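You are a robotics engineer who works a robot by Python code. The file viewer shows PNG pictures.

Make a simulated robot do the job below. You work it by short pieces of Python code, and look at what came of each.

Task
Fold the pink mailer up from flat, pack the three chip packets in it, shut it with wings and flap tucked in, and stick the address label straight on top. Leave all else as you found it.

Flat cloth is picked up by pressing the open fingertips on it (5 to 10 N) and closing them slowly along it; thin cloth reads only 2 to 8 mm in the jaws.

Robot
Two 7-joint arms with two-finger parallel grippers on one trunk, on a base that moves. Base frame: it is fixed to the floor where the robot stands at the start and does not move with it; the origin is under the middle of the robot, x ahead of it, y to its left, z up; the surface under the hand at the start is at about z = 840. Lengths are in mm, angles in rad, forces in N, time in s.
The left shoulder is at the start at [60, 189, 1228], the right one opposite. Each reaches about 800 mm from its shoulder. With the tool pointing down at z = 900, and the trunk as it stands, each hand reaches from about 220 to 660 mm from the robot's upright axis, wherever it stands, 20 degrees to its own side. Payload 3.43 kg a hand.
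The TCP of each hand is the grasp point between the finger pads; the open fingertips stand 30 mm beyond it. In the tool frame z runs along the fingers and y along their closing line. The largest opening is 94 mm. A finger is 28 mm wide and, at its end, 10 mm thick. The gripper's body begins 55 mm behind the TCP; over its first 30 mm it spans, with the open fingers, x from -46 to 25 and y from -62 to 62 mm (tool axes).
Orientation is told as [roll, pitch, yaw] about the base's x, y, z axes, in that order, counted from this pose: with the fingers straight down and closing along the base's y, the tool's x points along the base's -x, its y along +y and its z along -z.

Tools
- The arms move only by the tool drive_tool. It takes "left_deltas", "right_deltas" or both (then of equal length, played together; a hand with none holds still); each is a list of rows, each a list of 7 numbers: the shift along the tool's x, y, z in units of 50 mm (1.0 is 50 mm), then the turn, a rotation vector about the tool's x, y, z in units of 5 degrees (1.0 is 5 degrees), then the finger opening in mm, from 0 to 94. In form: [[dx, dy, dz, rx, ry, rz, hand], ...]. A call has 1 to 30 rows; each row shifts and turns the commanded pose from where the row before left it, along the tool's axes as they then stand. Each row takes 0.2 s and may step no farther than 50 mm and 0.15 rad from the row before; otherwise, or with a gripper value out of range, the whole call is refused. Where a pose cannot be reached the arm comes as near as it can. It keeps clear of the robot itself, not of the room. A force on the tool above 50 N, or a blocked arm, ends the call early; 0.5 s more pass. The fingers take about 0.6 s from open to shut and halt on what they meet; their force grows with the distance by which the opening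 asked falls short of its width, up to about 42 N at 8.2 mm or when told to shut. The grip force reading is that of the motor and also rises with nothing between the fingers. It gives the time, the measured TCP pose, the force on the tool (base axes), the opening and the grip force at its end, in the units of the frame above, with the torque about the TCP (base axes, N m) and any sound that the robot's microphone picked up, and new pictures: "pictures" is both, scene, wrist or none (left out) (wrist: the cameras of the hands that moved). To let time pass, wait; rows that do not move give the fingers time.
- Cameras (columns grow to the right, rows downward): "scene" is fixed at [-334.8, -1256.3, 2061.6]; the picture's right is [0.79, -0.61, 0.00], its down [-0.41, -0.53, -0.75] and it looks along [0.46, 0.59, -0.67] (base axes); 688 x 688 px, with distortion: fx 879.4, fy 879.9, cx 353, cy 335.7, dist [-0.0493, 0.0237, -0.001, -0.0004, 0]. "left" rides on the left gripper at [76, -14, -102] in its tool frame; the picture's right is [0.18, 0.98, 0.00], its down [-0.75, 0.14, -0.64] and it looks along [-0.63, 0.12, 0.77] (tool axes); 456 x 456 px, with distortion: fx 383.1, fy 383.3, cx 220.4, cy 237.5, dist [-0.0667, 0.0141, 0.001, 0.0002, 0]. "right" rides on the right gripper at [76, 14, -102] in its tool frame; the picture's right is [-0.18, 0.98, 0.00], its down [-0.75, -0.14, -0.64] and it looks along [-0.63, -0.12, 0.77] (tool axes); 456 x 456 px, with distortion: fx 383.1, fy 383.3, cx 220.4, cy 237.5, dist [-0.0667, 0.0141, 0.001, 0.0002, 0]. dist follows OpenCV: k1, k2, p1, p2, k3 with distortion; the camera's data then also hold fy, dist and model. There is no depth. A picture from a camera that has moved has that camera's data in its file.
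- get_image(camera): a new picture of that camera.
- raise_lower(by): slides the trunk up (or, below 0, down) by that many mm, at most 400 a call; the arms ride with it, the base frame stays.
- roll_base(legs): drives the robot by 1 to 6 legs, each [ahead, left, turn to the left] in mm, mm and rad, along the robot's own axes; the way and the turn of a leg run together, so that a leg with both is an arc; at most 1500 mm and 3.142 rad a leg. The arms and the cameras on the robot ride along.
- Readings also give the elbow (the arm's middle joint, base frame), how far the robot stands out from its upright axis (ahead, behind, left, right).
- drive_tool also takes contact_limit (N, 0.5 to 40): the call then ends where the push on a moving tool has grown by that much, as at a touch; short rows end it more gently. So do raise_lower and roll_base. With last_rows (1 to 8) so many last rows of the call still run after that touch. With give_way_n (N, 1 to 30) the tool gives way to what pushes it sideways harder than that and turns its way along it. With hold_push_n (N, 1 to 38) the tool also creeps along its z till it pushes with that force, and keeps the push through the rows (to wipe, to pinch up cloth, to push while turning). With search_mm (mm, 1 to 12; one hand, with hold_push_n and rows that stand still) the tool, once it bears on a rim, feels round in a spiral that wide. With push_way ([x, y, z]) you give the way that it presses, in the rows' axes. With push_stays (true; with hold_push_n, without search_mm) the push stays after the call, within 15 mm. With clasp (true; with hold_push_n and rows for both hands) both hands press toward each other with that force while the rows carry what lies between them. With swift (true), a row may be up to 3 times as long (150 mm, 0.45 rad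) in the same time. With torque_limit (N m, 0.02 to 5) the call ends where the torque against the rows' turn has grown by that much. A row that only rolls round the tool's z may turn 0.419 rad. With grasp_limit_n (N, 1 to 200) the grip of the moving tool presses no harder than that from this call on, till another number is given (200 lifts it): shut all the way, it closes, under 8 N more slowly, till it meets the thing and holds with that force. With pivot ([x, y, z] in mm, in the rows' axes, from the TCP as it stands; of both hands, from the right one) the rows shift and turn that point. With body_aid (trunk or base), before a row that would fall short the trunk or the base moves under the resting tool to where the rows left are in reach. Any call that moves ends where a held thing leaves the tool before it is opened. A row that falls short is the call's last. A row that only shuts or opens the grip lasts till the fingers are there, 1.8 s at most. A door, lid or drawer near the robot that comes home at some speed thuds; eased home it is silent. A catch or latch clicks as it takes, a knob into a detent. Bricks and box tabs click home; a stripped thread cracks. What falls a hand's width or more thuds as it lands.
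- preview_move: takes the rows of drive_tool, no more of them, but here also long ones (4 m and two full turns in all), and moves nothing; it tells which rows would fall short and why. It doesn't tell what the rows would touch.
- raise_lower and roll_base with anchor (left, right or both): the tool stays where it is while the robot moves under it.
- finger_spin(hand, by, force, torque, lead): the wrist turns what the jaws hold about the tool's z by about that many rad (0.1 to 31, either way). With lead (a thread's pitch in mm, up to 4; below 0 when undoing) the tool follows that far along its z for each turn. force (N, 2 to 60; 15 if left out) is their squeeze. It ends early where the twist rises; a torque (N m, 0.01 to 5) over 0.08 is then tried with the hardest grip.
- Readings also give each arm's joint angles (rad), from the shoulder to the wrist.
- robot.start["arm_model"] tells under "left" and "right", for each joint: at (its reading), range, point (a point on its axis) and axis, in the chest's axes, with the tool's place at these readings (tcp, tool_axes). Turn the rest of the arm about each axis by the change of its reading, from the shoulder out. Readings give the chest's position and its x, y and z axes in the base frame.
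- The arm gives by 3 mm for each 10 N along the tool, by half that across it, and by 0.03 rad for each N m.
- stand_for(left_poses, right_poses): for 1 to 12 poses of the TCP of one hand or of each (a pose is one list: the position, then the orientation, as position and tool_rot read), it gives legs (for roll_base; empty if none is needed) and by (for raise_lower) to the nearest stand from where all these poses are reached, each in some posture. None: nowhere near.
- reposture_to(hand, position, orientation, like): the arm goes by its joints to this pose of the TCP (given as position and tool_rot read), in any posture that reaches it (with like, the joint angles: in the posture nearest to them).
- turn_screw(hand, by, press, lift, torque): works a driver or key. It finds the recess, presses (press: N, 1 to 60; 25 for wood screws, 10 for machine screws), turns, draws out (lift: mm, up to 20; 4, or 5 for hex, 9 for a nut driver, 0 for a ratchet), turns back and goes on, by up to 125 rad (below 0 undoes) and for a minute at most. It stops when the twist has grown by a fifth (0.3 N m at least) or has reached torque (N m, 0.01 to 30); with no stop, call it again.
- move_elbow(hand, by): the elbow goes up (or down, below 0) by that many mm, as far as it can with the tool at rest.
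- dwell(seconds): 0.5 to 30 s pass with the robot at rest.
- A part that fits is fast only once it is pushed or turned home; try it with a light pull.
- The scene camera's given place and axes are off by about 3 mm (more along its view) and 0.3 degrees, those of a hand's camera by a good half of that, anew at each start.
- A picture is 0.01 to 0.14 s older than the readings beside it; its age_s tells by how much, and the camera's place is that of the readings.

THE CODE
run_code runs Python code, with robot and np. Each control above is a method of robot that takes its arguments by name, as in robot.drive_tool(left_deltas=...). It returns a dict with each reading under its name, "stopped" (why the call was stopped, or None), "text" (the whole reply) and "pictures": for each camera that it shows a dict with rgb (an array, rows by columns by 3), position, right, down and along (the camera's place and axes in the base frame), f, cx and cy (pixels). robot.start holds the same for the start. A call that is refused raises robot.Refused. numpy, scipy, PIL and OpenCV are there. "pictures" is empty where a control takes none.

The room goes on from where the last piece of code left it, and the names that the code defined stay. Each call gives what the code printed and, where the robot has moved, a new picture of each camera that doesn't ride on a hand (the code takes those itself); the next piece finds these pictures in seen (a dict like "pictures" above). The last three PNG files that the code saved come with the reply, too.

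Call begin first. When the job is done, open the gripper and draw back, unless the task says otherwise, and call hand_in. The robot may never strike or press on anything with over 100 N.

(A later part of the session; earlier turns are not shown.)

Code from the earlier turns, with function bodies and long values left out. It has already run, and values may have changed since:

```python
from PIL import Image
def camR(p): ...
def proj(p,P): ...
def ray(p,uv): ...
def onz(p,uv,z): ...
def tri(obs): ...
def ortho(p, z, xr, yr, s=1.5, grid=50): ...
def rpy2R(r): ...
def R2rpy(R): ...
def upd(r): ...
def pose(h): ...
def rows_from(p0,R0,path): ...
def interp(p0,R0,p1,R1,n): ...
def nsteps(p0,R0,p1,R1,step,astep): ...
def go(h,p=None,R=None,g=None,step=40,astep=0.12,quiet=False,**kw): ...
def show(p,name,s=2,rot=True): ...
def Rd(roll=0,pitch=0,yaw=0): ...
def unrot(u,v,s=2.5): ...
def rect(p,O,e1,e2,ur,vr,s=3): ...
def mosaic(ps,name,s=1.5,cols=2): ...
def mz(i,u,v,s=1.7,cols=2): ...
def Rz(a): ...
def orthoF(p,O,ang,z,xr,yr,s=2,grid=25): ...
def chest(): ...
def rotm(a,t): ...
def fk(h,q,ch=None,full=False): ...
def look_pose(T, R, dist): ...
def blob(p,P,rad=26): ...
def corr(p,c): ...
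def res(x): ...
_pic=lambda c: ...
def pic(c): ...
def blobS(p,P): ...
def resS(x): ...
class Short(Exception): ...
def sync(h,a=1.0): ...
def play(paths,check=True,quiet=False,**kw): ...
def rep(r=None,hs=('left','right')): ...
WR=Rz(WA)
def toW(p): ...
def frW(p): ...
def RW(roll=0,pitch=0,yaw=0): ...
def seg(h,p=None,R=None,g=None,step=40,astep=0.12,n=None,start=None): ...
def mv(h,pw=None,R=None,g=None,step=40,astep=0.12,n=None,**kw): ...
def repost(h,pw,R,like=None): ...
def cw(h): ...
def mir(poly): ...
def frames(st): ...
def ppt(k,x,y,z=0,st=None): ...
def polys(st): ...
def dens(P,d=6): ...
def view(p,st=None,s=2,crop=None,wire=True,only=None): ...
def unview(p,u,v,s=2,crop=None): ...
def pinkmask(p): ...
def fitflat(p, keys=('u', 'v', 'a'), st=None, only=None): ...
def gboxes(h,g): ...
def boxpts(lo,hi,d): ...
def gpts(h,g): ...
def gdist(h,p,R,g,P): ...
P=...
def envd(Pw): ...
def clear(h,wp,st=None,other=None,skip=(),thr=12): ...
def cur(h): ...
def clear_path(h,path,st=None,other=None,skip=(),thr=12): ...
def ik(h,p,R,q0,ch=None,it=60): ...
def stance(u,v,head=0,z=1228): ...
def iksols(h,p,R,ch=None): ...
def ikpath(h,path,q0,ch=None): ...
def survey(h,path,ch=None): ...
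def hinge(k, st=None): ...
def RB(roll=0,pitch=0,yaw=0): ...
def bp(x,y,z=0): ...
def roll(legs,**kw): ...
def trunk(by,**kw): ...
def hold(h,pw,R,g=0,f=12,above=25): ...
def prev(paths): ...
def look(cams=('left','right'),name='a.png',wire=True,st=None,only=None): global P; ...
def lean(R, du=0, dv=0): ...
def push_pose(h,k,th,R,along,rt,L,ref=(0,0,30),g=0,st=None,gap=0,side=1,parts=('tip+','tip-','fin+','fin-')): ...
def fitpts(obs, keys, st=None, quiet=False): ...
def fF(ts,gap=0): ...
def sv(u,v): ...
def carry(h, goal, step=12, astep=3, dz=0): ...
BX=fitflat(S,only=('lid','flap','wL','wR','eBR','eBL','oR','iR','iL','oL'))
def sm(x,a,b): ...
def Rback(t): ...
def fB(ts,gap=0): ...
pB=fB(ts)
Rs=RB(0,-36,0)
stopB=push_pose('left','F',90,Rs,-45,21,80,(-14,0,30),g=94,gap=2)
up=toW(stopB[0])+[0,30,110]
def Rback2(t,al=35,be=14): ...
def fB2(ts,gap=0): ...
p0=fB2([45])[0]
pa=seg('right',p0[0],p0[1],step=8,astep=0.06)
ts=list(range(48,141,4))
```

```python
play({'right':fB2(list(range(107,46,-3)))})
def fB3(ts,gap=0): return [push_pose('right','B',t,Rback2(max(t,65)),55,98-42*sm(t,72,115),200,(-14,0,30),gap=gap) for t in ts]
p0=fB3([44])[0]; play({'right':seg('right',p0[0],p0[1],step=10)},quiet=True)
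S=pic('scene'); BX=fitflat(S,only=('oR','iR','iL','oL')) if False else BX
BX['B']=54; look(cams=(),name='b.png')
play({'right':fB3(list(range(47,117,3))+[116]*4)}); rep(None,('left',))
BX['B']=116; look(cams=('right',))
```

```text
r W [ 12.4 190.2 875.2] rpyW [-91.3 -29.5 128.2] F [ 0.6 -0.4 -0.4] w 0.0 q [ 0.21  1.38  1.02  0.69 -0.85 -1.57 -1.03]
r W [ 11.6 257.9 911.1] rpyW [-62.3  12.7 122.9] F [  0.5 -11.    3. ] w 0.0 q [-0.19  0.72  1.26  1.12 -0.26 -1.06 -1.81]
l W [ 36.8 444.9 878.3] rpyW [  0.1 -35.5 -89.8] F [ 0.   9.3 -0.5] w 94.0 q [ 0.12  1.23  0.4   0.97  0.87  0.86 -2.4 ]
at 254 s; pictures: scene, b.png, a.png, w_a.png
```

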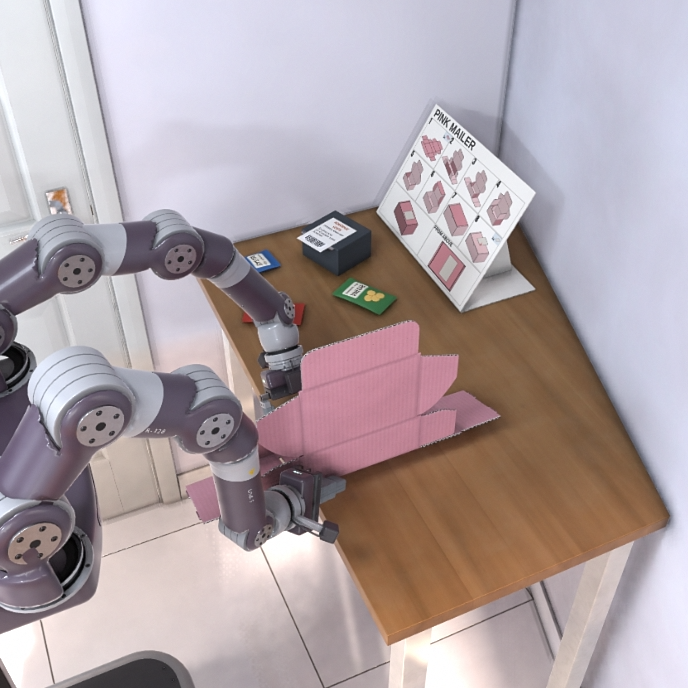

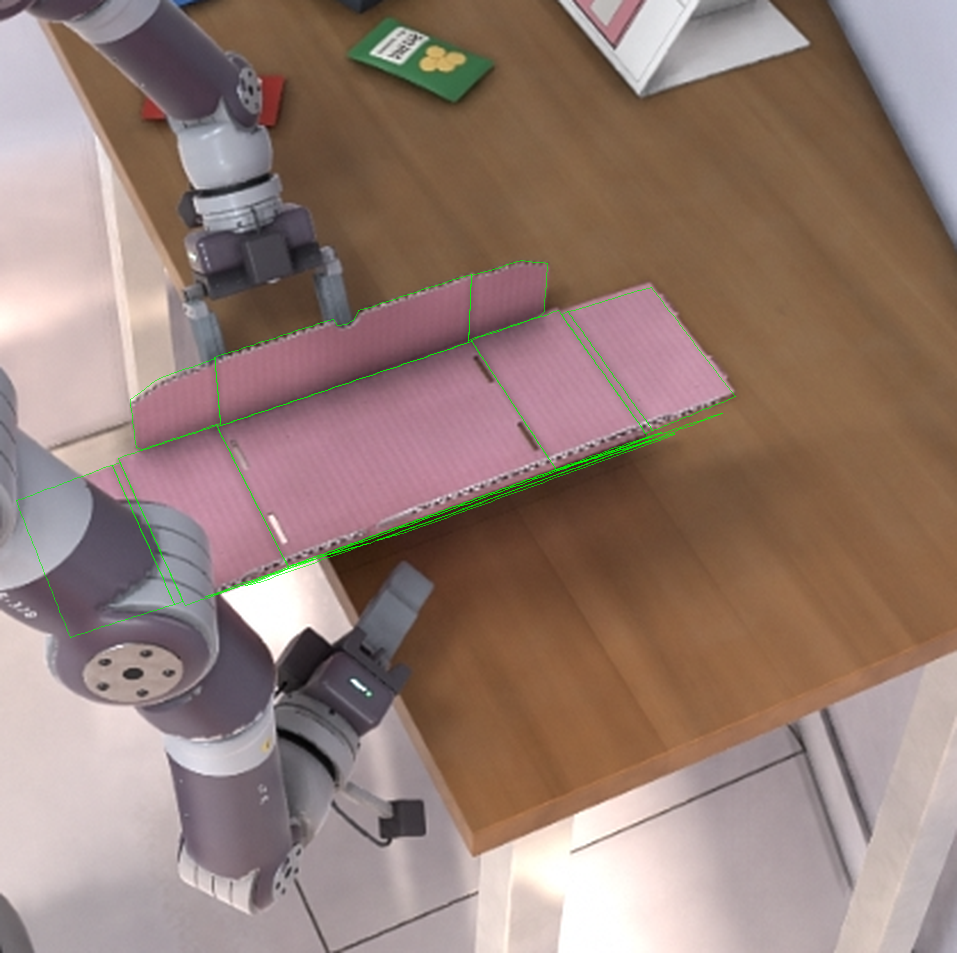

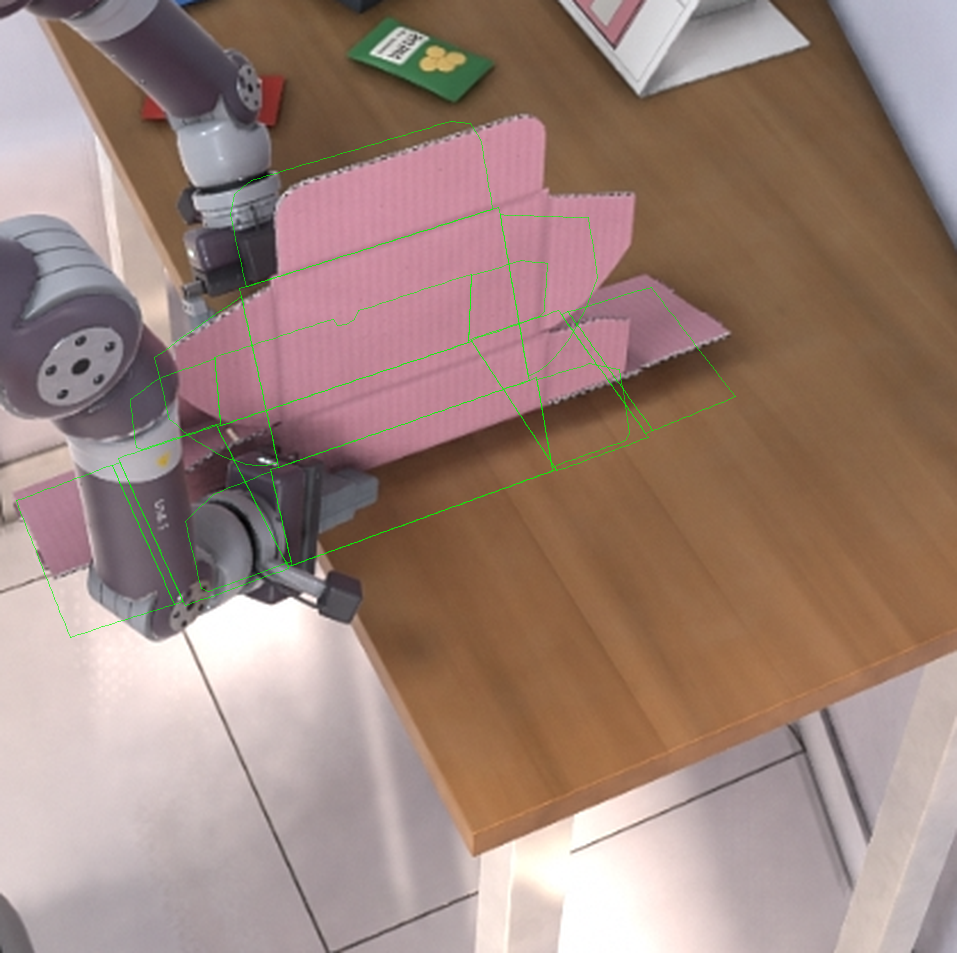

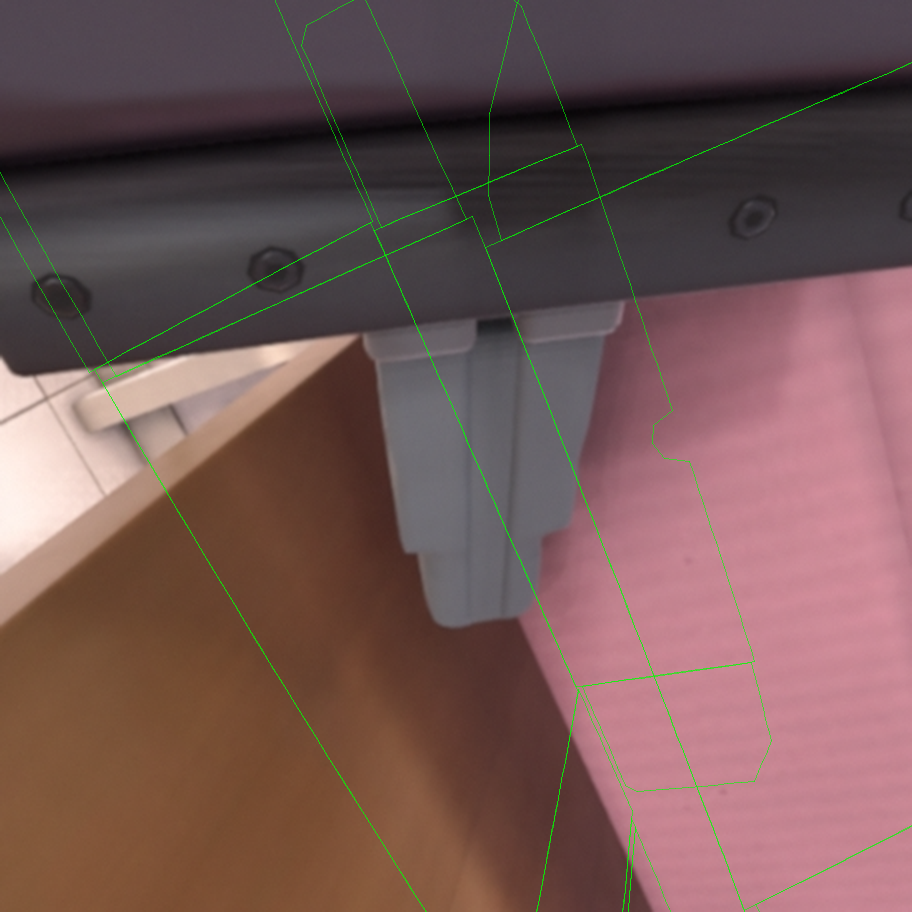

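```python
play({'right':fB2(list(range(113,44,-3)))})
mv('left',cw('left')+[0,25,0],quiet=True); mv('left',cw('left')+[0,5,110],quiet=True)
BX['B']=59
RhB=RB(0,-13,0)
holdB=(frW(bp(-24,-52,3)-30*(WR.T@RhB)[:,2]),RhB,0)
for b,l in((110,0),(125,-15),(135,-28)): print(clear('left',holdB,dict(BX,B=b,lid=l),fB2([b])[0],thr=25))
mv('left',toW(holdB[0])+[0,0,112],RhB,g=0)
look(cams=('left',))
```

```text
r W [ 14.1 190.6 873.2] rpyW [-91.5 -29.9 128.3] F [0.4 0.6 0.2] w 0.0 q [ 0.21  1.39  1.02  0.69 -0.85 -1.56 -1.01]
{'base': (0.6, 'tip-'), 'F': (5.9, 'rail'), 'flap': (21.0, 'wrist'), 'eFR': (9.7, 'rail'), 'table': 1.9}
{'base': (0.6, 'tip-'), 'F': (5.9, 'rail'), 'lid': (9.1, 'box'), 'flap': (0.8, 'wrist'), 'eFR': (9.7, 'rail'), 'wR': (16.8, 'wrist'), 'table': 1.9}
{'base': (0.6, 'tip-'), 'F': (5.9, 'rail'), 'lid': (0.8, 'box'), 'flap': (-0.3, 'wrist'), 'eFR': (9.7, 'rail'), 'wR': (14.1, 'wrist'), 'table': 1.9, 'other': (30.0, 'body')}
l W [ 30.6 367.1 987. ] rpyW [  0.3 -12.8 -89.6] F [ 0.1  0.5 -0.1] w 0.1 q [-0.2   0.83  0.38  1.27  0.37  0.64 -1.68]
at 263 s; pictures: scene, a.png, w_a.png
```

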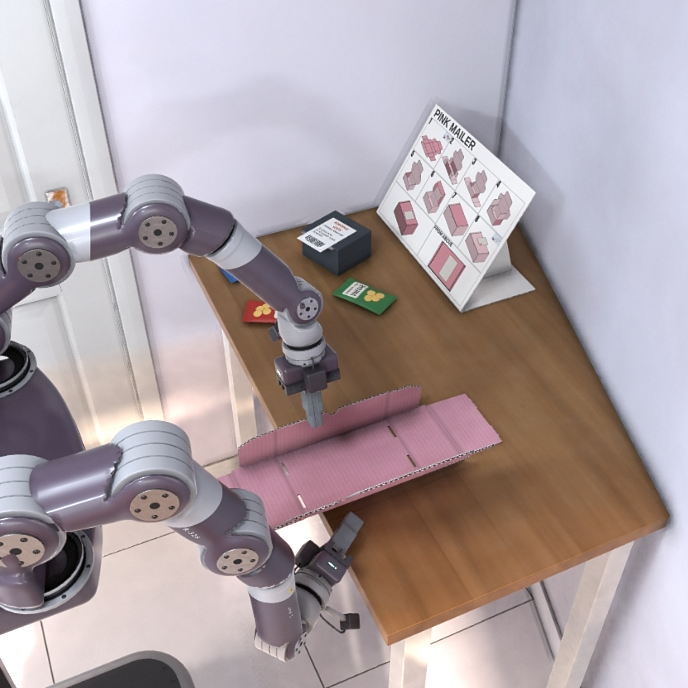

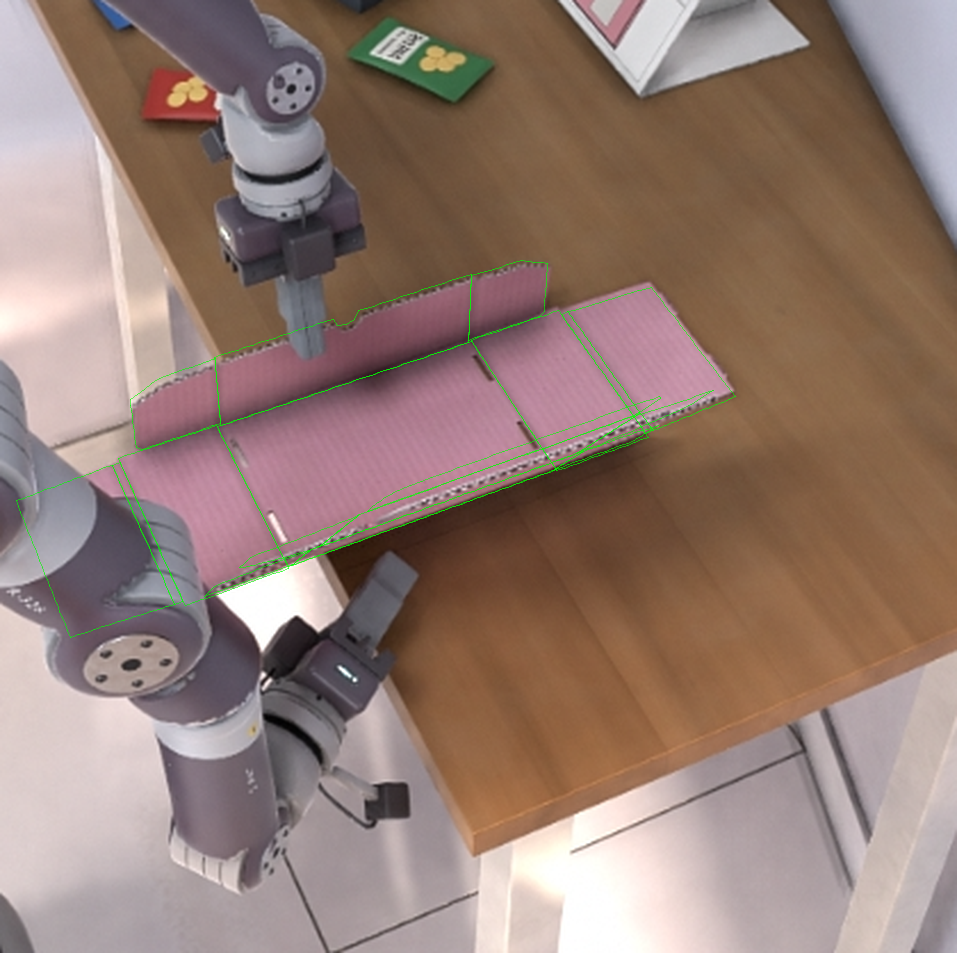

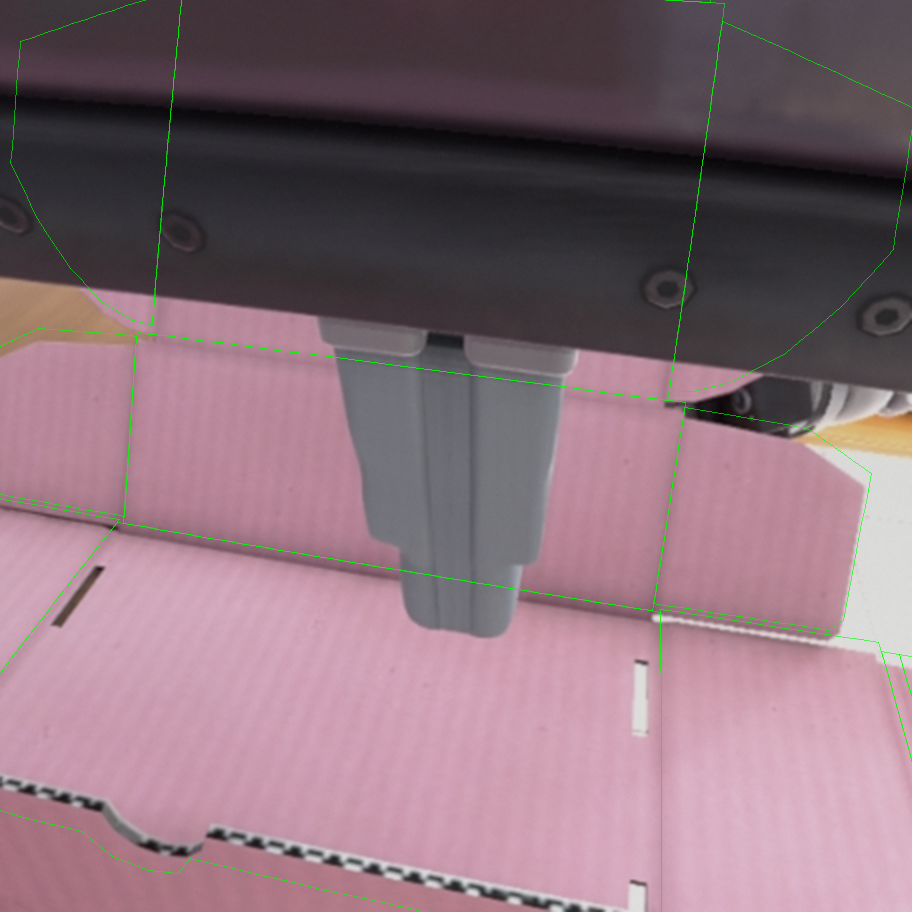

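```python
def lv(u,v): return unview(P['left'],u,v)
def rv(u,v): return unview(P['right'],u-912 if u>=912 else u,v)
BX=fitpts([(P['left'],lv(78,597),'base',39,107),(P['left'],lv(641,698),'base',39,-107),(P['left'],lv(104,802),'F',-154.5,11),(P['left'],lv(207,831),'F',-154.5,-11),(P['left'],lv(865,487),'eBR',138,-179.5),(P['left'],lv(38,341),'eBL',151,155),(P['left'],lv(654,617),'base',76,-110)],['u','v','a','F','B'])
RhB=RB(0,-10,0)
holdB=(frW(bp(-18,-52,3)-30*(WR.T@RhB)[:,2]),RhB,0)
for b,l in((110,0),(125,-20),(132,-32)): print(clear('left',holdB,dict(BX,B=b,lid=l),fB2([b])[0],thr=25))
mv('left',toW(holdB[0])+[0,0,112],RhB,g=0,quiet=True)
hold('left',bp(-18,-52,0),RhB,f=24)
p0=fB2([50])[0]; play({'right':seg('right',p0[0],p0[1],step=10)},quiet=True)
play({'right':fB2(list(range(53,117,3))+[116]*4)}); rep(None,('left',))
BX['B']=116; look()
```

```text
{'u': 82.3, 'v': 341.4, 'a': -89.5, 'F': 98.7, 'B': 54.8} res [ 2.1 -0.9 -1.9 -1.4  0.9 -0.9 -0.1  1.4 -1.3  3.9 -0.7  2.4  0.4 -0.8]
{'base': (0.8, 'tip-'), 'F': (5.1, 'rail'), 'lid': (13.9, 'wrist'), 'flap': (0.9, 'wrist'), 'eFR': (9.8, 'rail'), 'wR': (19.8, 'wrist'), 'table': 2.6}
{'base': (0.8, 'tip-'), 'F': (5.1, 'rail'), 'lid': (4.0, 'box'), 'flap': (-0.2, 'wrist'), 'eFR': (9.8, 'rail'), 'wR': (14.7, 'wrist'), 'table': 2.6, 'other': (38.8, 'box')}
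{'base': (0.8, 'tip-'), 'F': (5.1, 'rail'), 'lid': (2.2, 'box'), 'flap': (10.2, 'wrist'), 'eFR': (9.8, 'rail'), 'wR': (16.5, 'wrist'), 'table': 2.6, 'other': (25.7, 'body')}
l W [ 30.2 364.9 873.7] rpyW [  0.   -9.6 -89.7] F [-3.8 -1.3 23.5] w 0.1 q [-0.23  1.15  0.38  1.06  0.32  0.54 -1.63]
r W [  9.6 264.2 913.8] rpyW [-62.2  12.7 123.7] F [-0.  -4.5  1.6] w 0.0 q [-0.21  0.72  1.26  1.11 -0.25 -1.05 -1.81]
l W [ 29.9 364.1 873.8] rpyW [  0.1  -9.5 -89.7] F [-2.7  0.5 24.2] w 0.1 q [-0.23  1.15  0.38  1.06  0.32  0.54 -1.63]
at 275 s; pictures: scene, a.png, w_a.png
```

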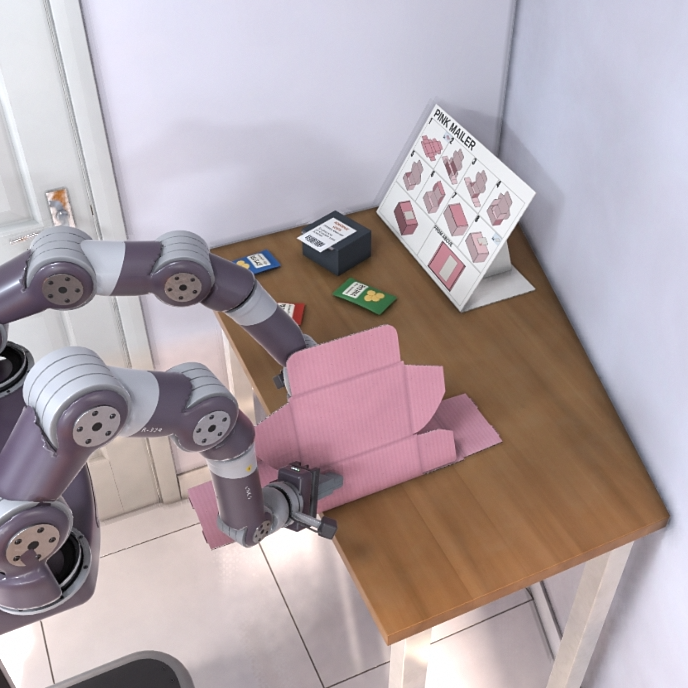

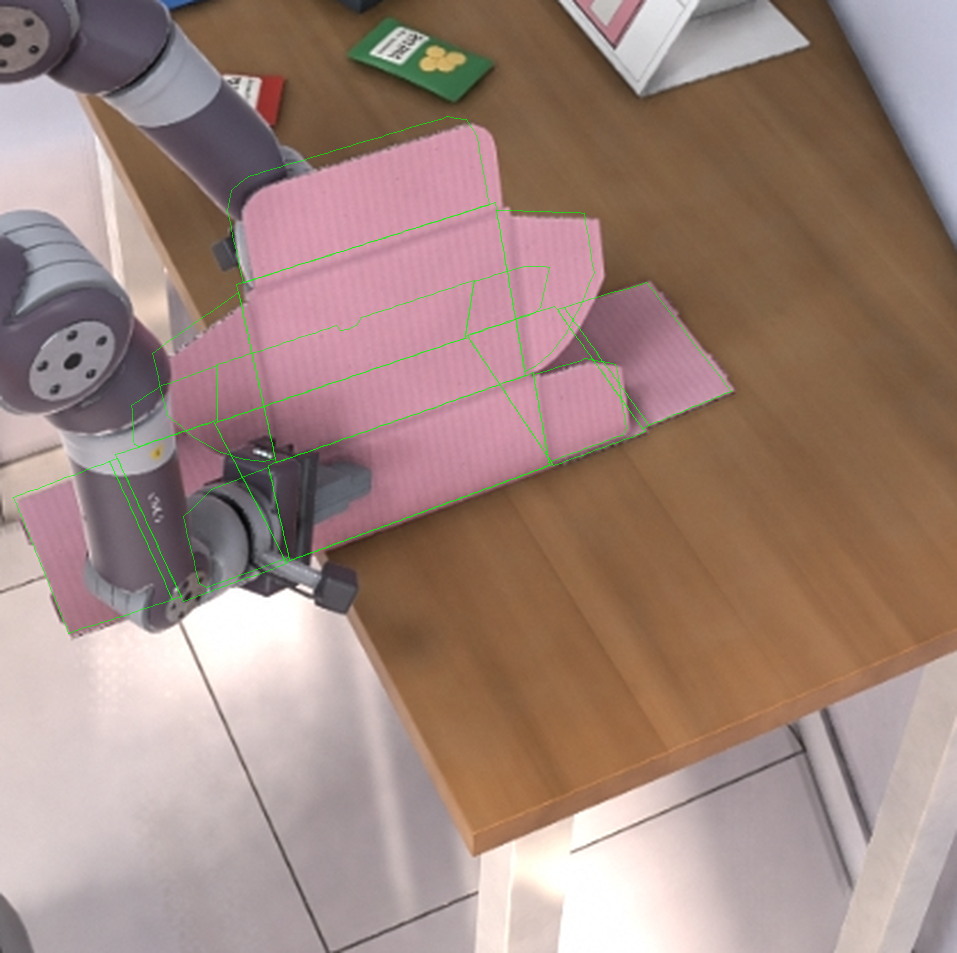

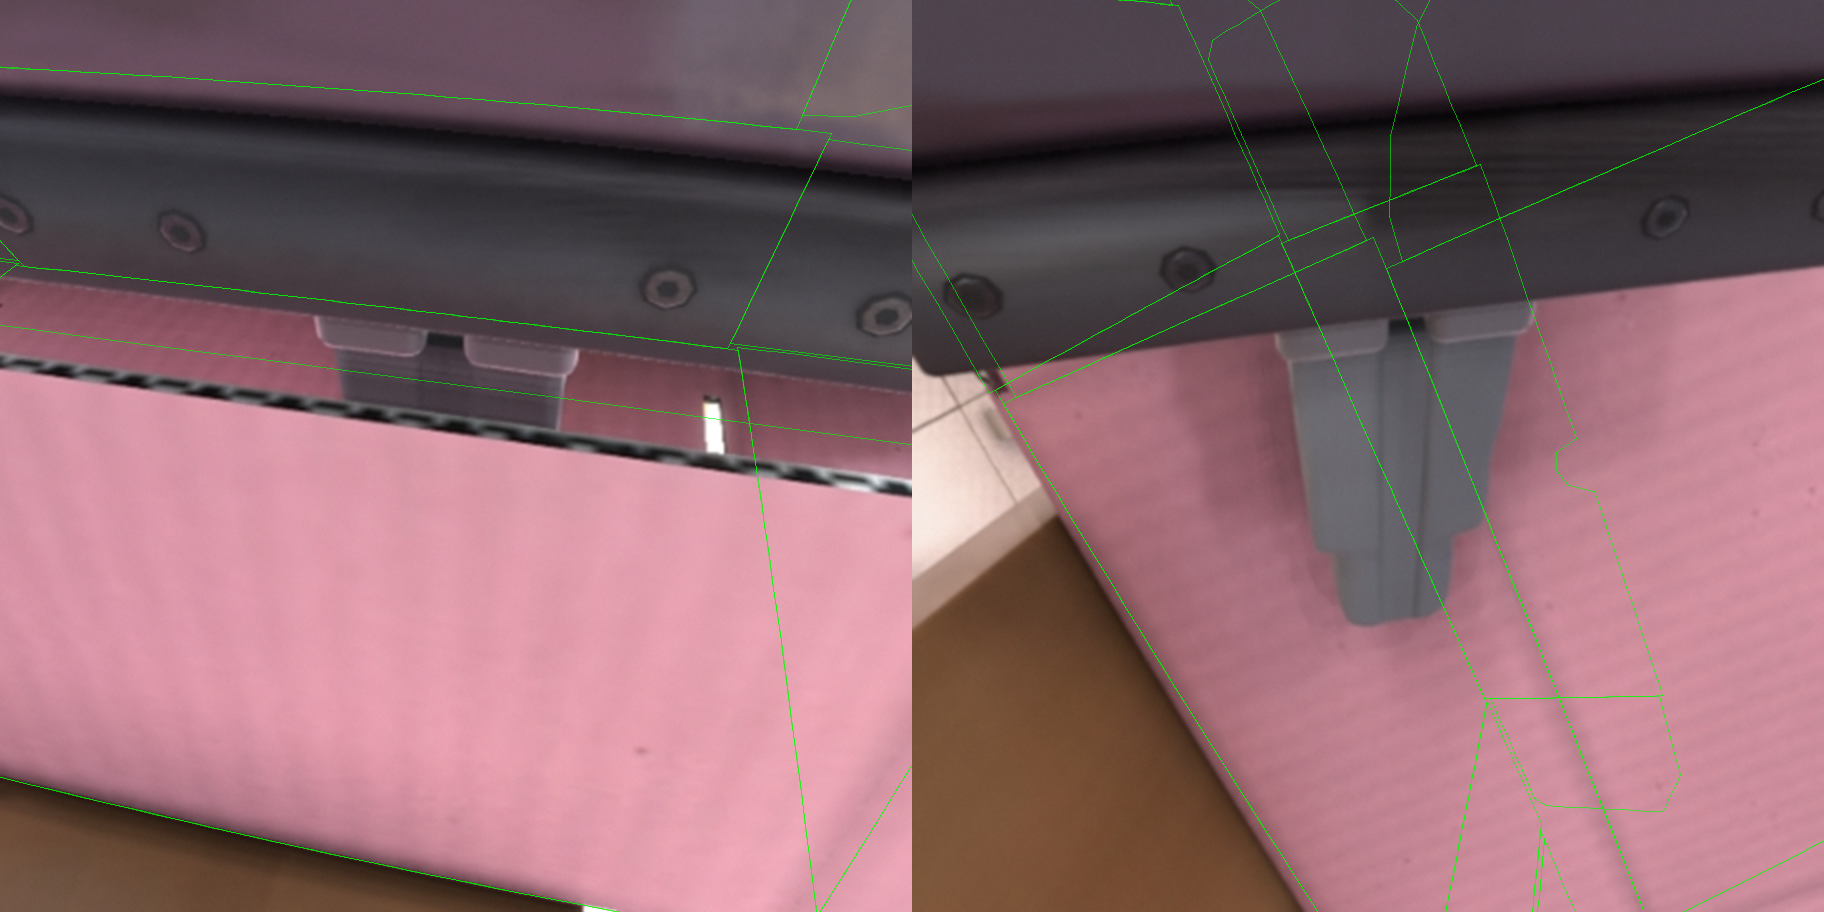

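```python
play({'right':fB2(list(range(118,136,2))+[135]*5)}); rep(None,('left',))
look(cams=(),name='b.png',st=dict(BX,B=135,lid=-30))
play({'right':fB2(list(range(132,66,-4)))})
BX['B']=88; look(cams=('right',))
```

```text
r W [ 10.7 287.2 912.5] rpyW [-50.7  28.8 127.4] F [  0.5 -11.4   6.2] w 0.0 q [-0.39  0.68  1.21  1.14  0.15 -0.87 -2.21]
l W [ 29.9 364.5 874.1] rpyW [  0.3  -9.8 -89.7] F [-2.5  3.7 24.9] w 0.1 q [-0.22  1.15  0.38  1.06  0.33  0.54 -1.65]
r W [ 11.8 215.7 890.4] rpyW [-89.6 -27.2 127.6] F [-0.3 -0.9 -0.4] w 0.0 q [ 0.12  1.26  1.09  0.76 -0.77 -1.54 -1.08]
at 281 s; pictures: scene, b.png, a.png, w_a.png
```

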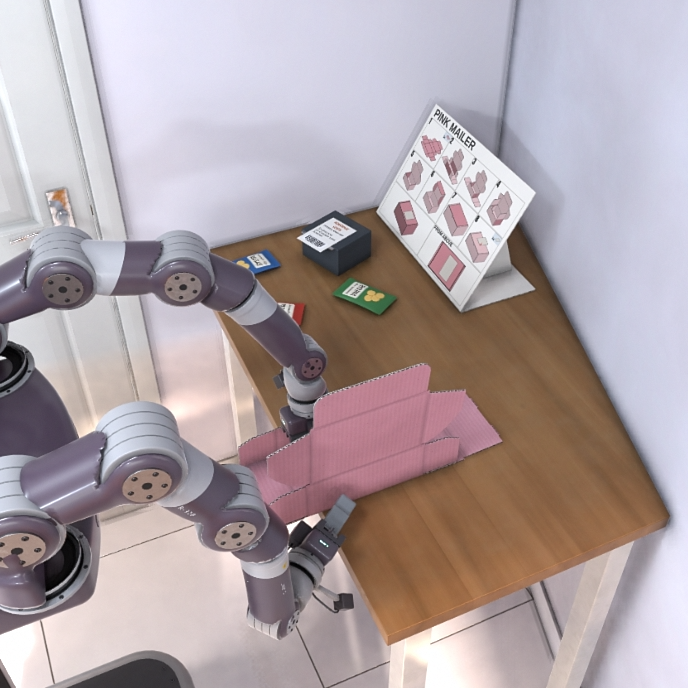

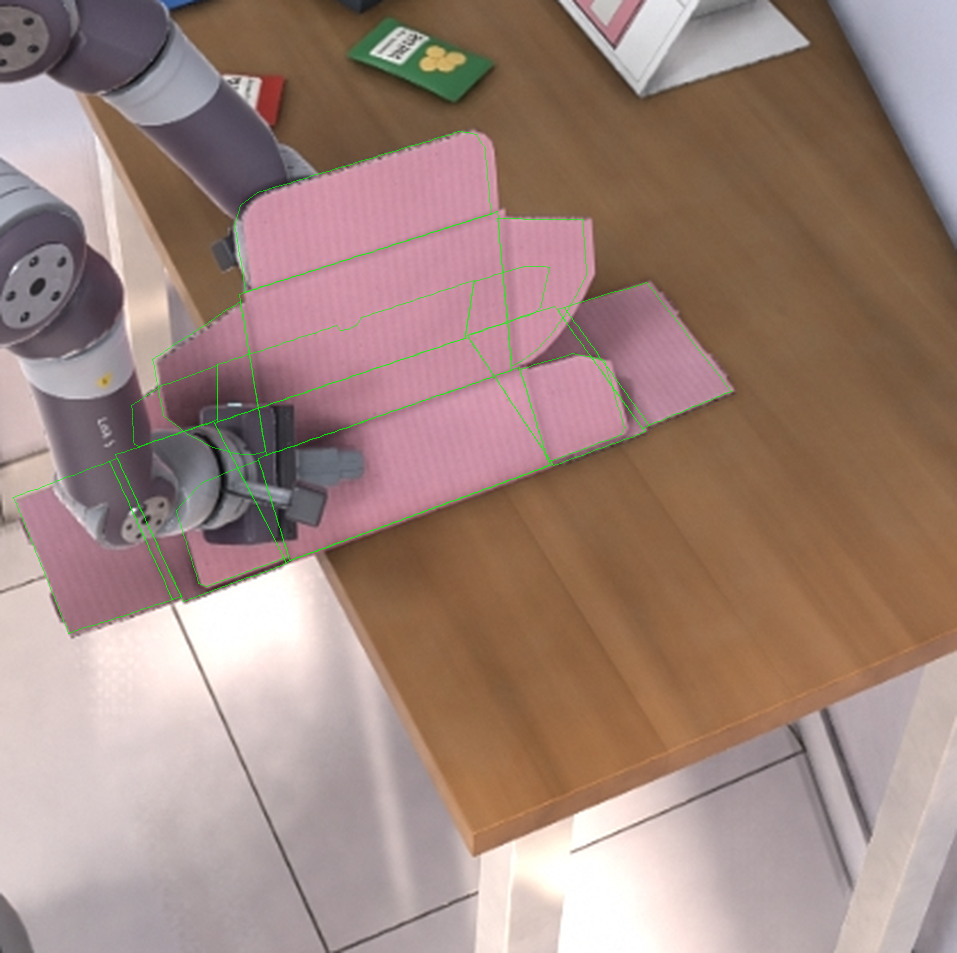

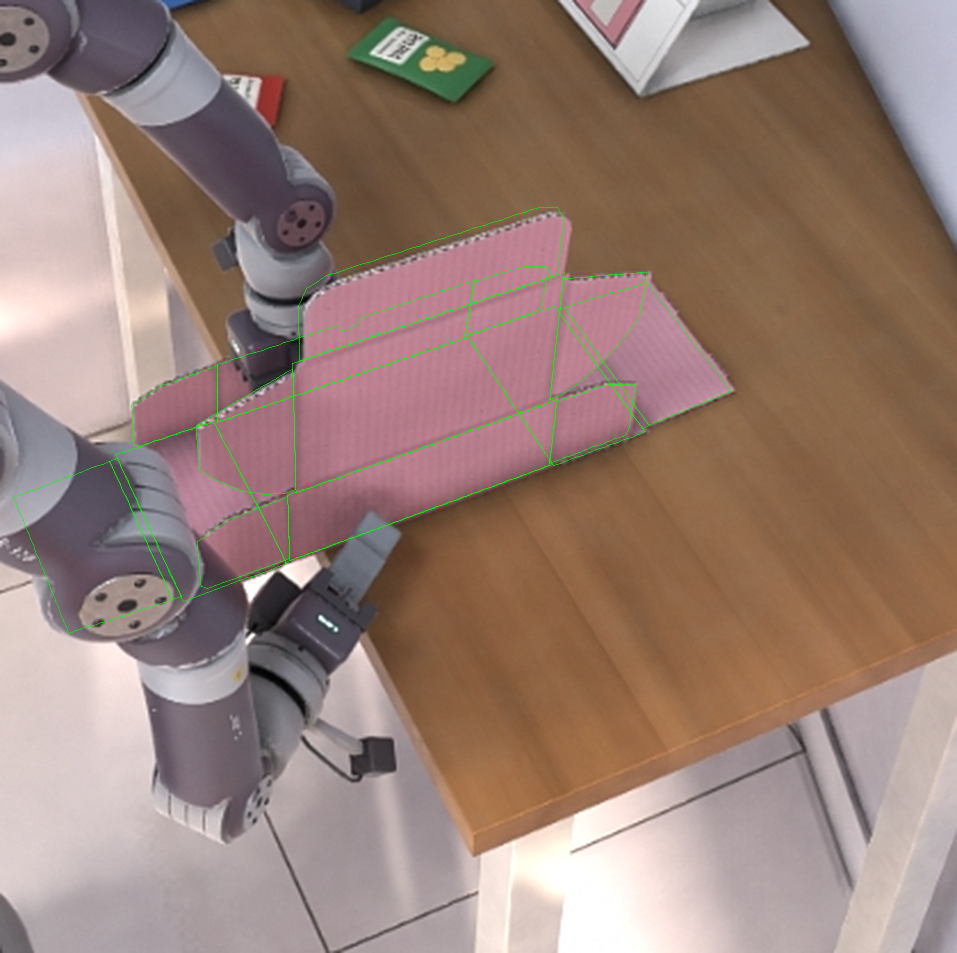

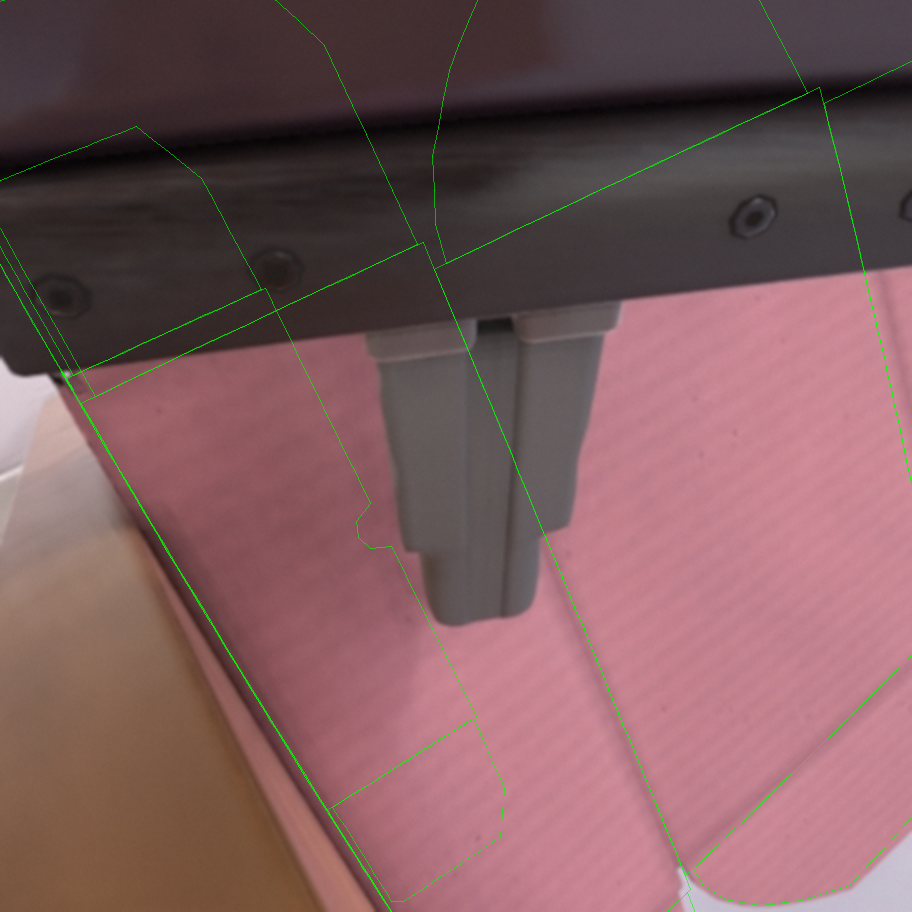

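```python
BX.update(B=88,lid=-2,F=97)
mv('right',cw('right')+[-20,-50,30],quiet=True)
mv('right',[0,60,1030],RW(0,-60,10),quiet=True)
mv('left',cw('left')+[0,0,8],quiet=True); mv('left',cw('left')+[0,0,110],quiet=True)
mv('left',bp(-69,0,135),RB(0,0,90),g=44)
repost('right',[10,0,1040],RW(0,0,0),[0.2,0.7,0.2,1.8,0,0.5,-0.2])
look(cams=('left',))
```

```text
l W [ 81.9 411.9 970.5] rpyW [-0.5  0.3  0.5] F [ 0.2  0.7 -0.3] w 44.0 q [-0.18  1.06  0.22  1.03  0.01  0.83  0.16]
r W [  11.5    0.5 1040. ] rpyW [-0.2 -0.2 -0.2] F [ 0.2  0.9 -0.4] w 0.0 q [ 0.28  0.73  0.18  1.53 -0.    0.69 -0.26]
at 293 s; pictures: scene, a.png, w_a.png
```

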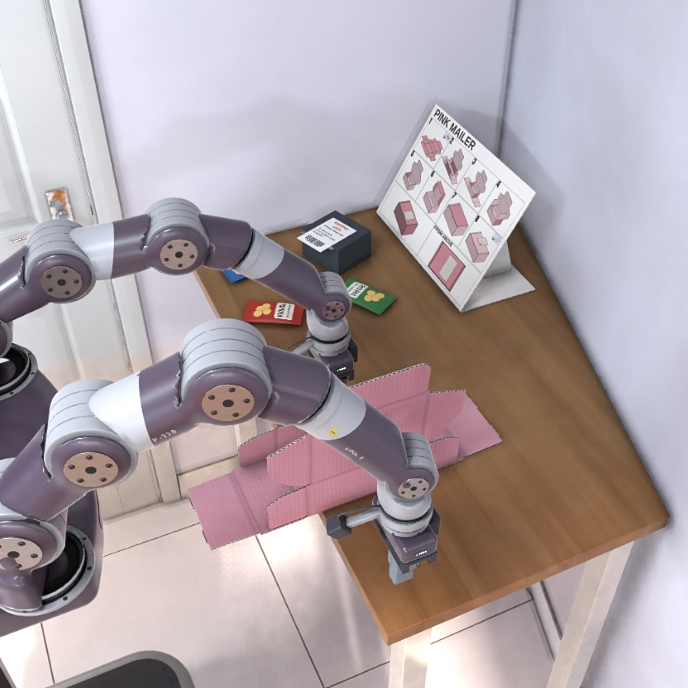

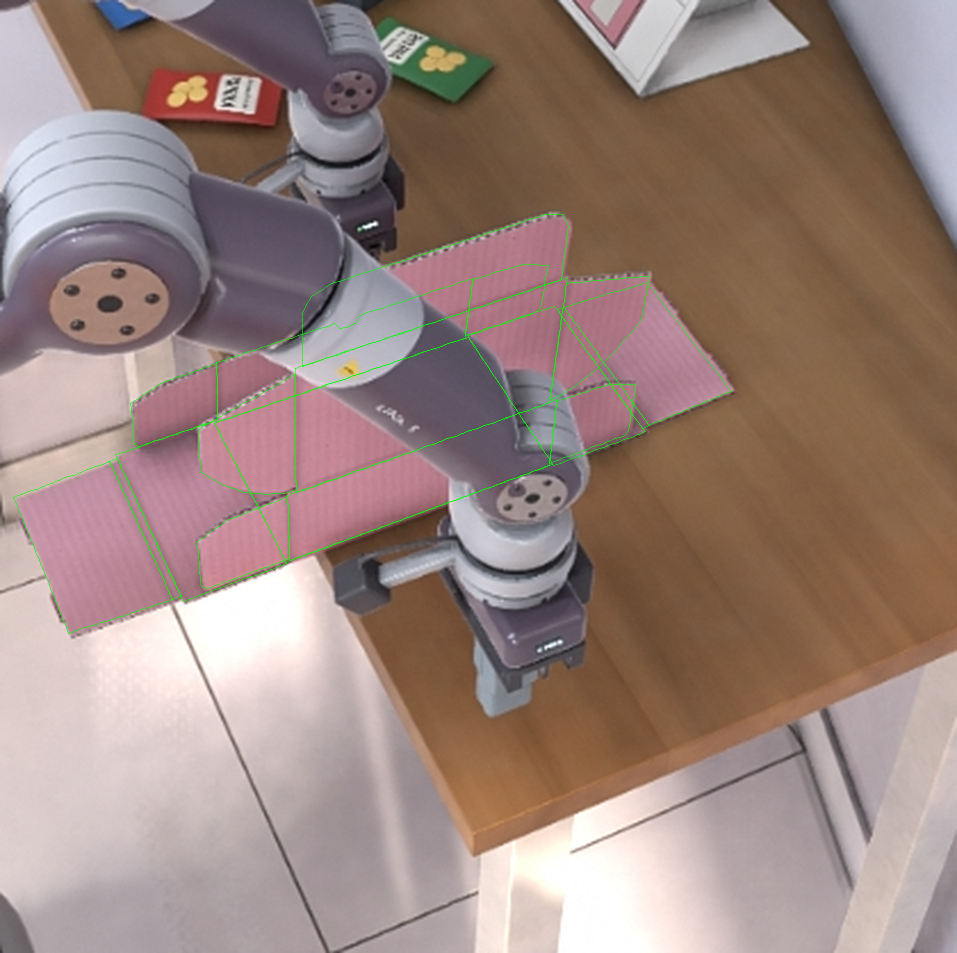

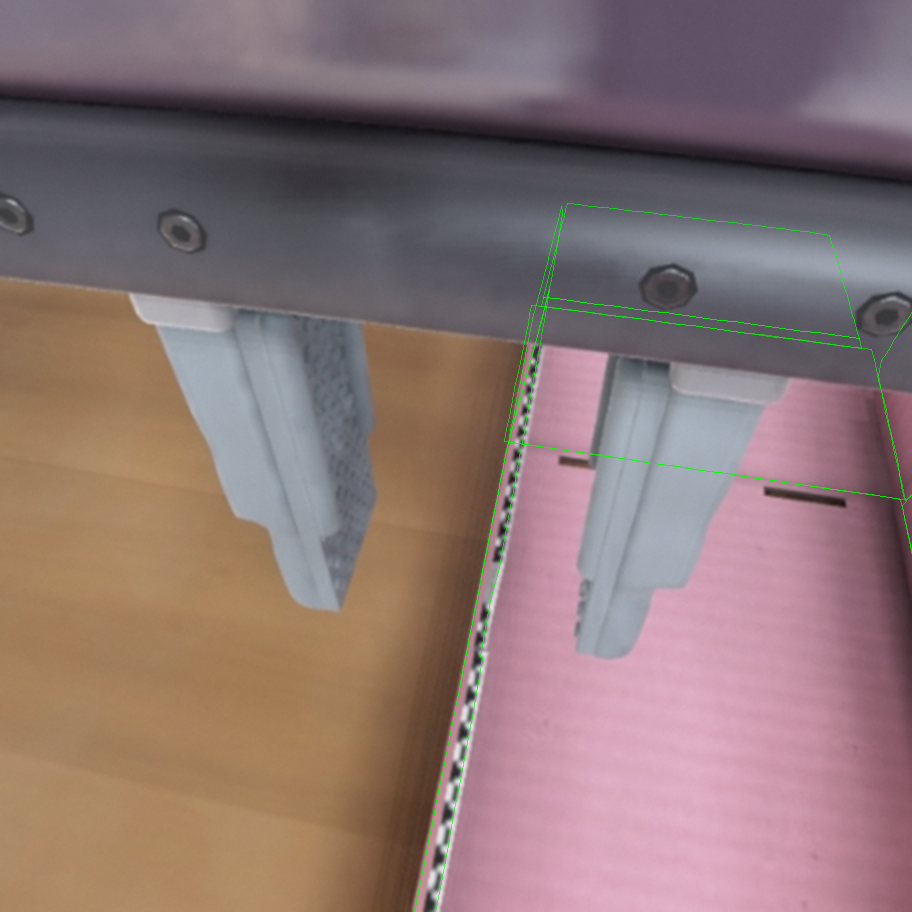

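```python
mv('left',bp(-74,0,55),step=20,quiet=True)
r=mv('left',g=0,n=5)
carry('left',(95,332,-20)); carry('left',(46,330,0))
mv('left',g=40,n=4,quiet=True); mv('left',cw('left')+[0,0,90],quiet=True)
roll([[70,22,0]])
SC=(200,250,560,610)
def look(cams=('left','right'),name='a.png',wire=True,st=None,only=None):
    global P
    P={c:pic(c) for c in cams+('scene',)}
    ims=[view(P['scene'],st,2.5,SC,wire,only)]+[view(P[c],st,2,None,wire,only) for c in cams]
    ims[0].save(name)
    if cams:
        M=Image.new('RGB',(912*len(cams),912))
        for i,im in enumerate(ims[1:]): M.paste(im,(912*i,0))
        M.save('w_'+name)
def sv(u,v): return unview(P['scene'],u,v,2.5,SC)
mv('left',bp(-60,60,230),RB(0,10,0),g=94)
look(cams=('left',))
```

```text
l W [ 81.8 413.1 892.9] rpyW [-0.5  0.2  0.3] F [-0.4  0.5  1.1] w 6.8 q [-0.17  1.24  0.22  0.92  0.01  0.76  0.15]
l W [ 26.4 357.9 893.8] rpyW [-0.3  0.3 70.1] F [ 0.3 -0.4 -1.1] w 6.8 q [-0.31  1.06  0.36  1.13  0.01  0.58  1.51]
l W [-25.1 330.6 893.5] rpyW [-0.7  0.2 90.2] F [-0.2  0.1  0.3] w 6.8 q [-0.4   0.91  0.46  1.32 -0.    0.44  1.96]
robot W [-423.77  328.17] head 1.2 None
l W [ -14.1  393.9 1072.7] rpyW [ 0.1 10.   0.2] F [-0.6 -0.5 -0.4] w 93.9 q [-0.34  0.42  0.4   1.61  0.07  0.87  0.27]
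at 310 s; pictures: scene, a.png, w_a.png
```

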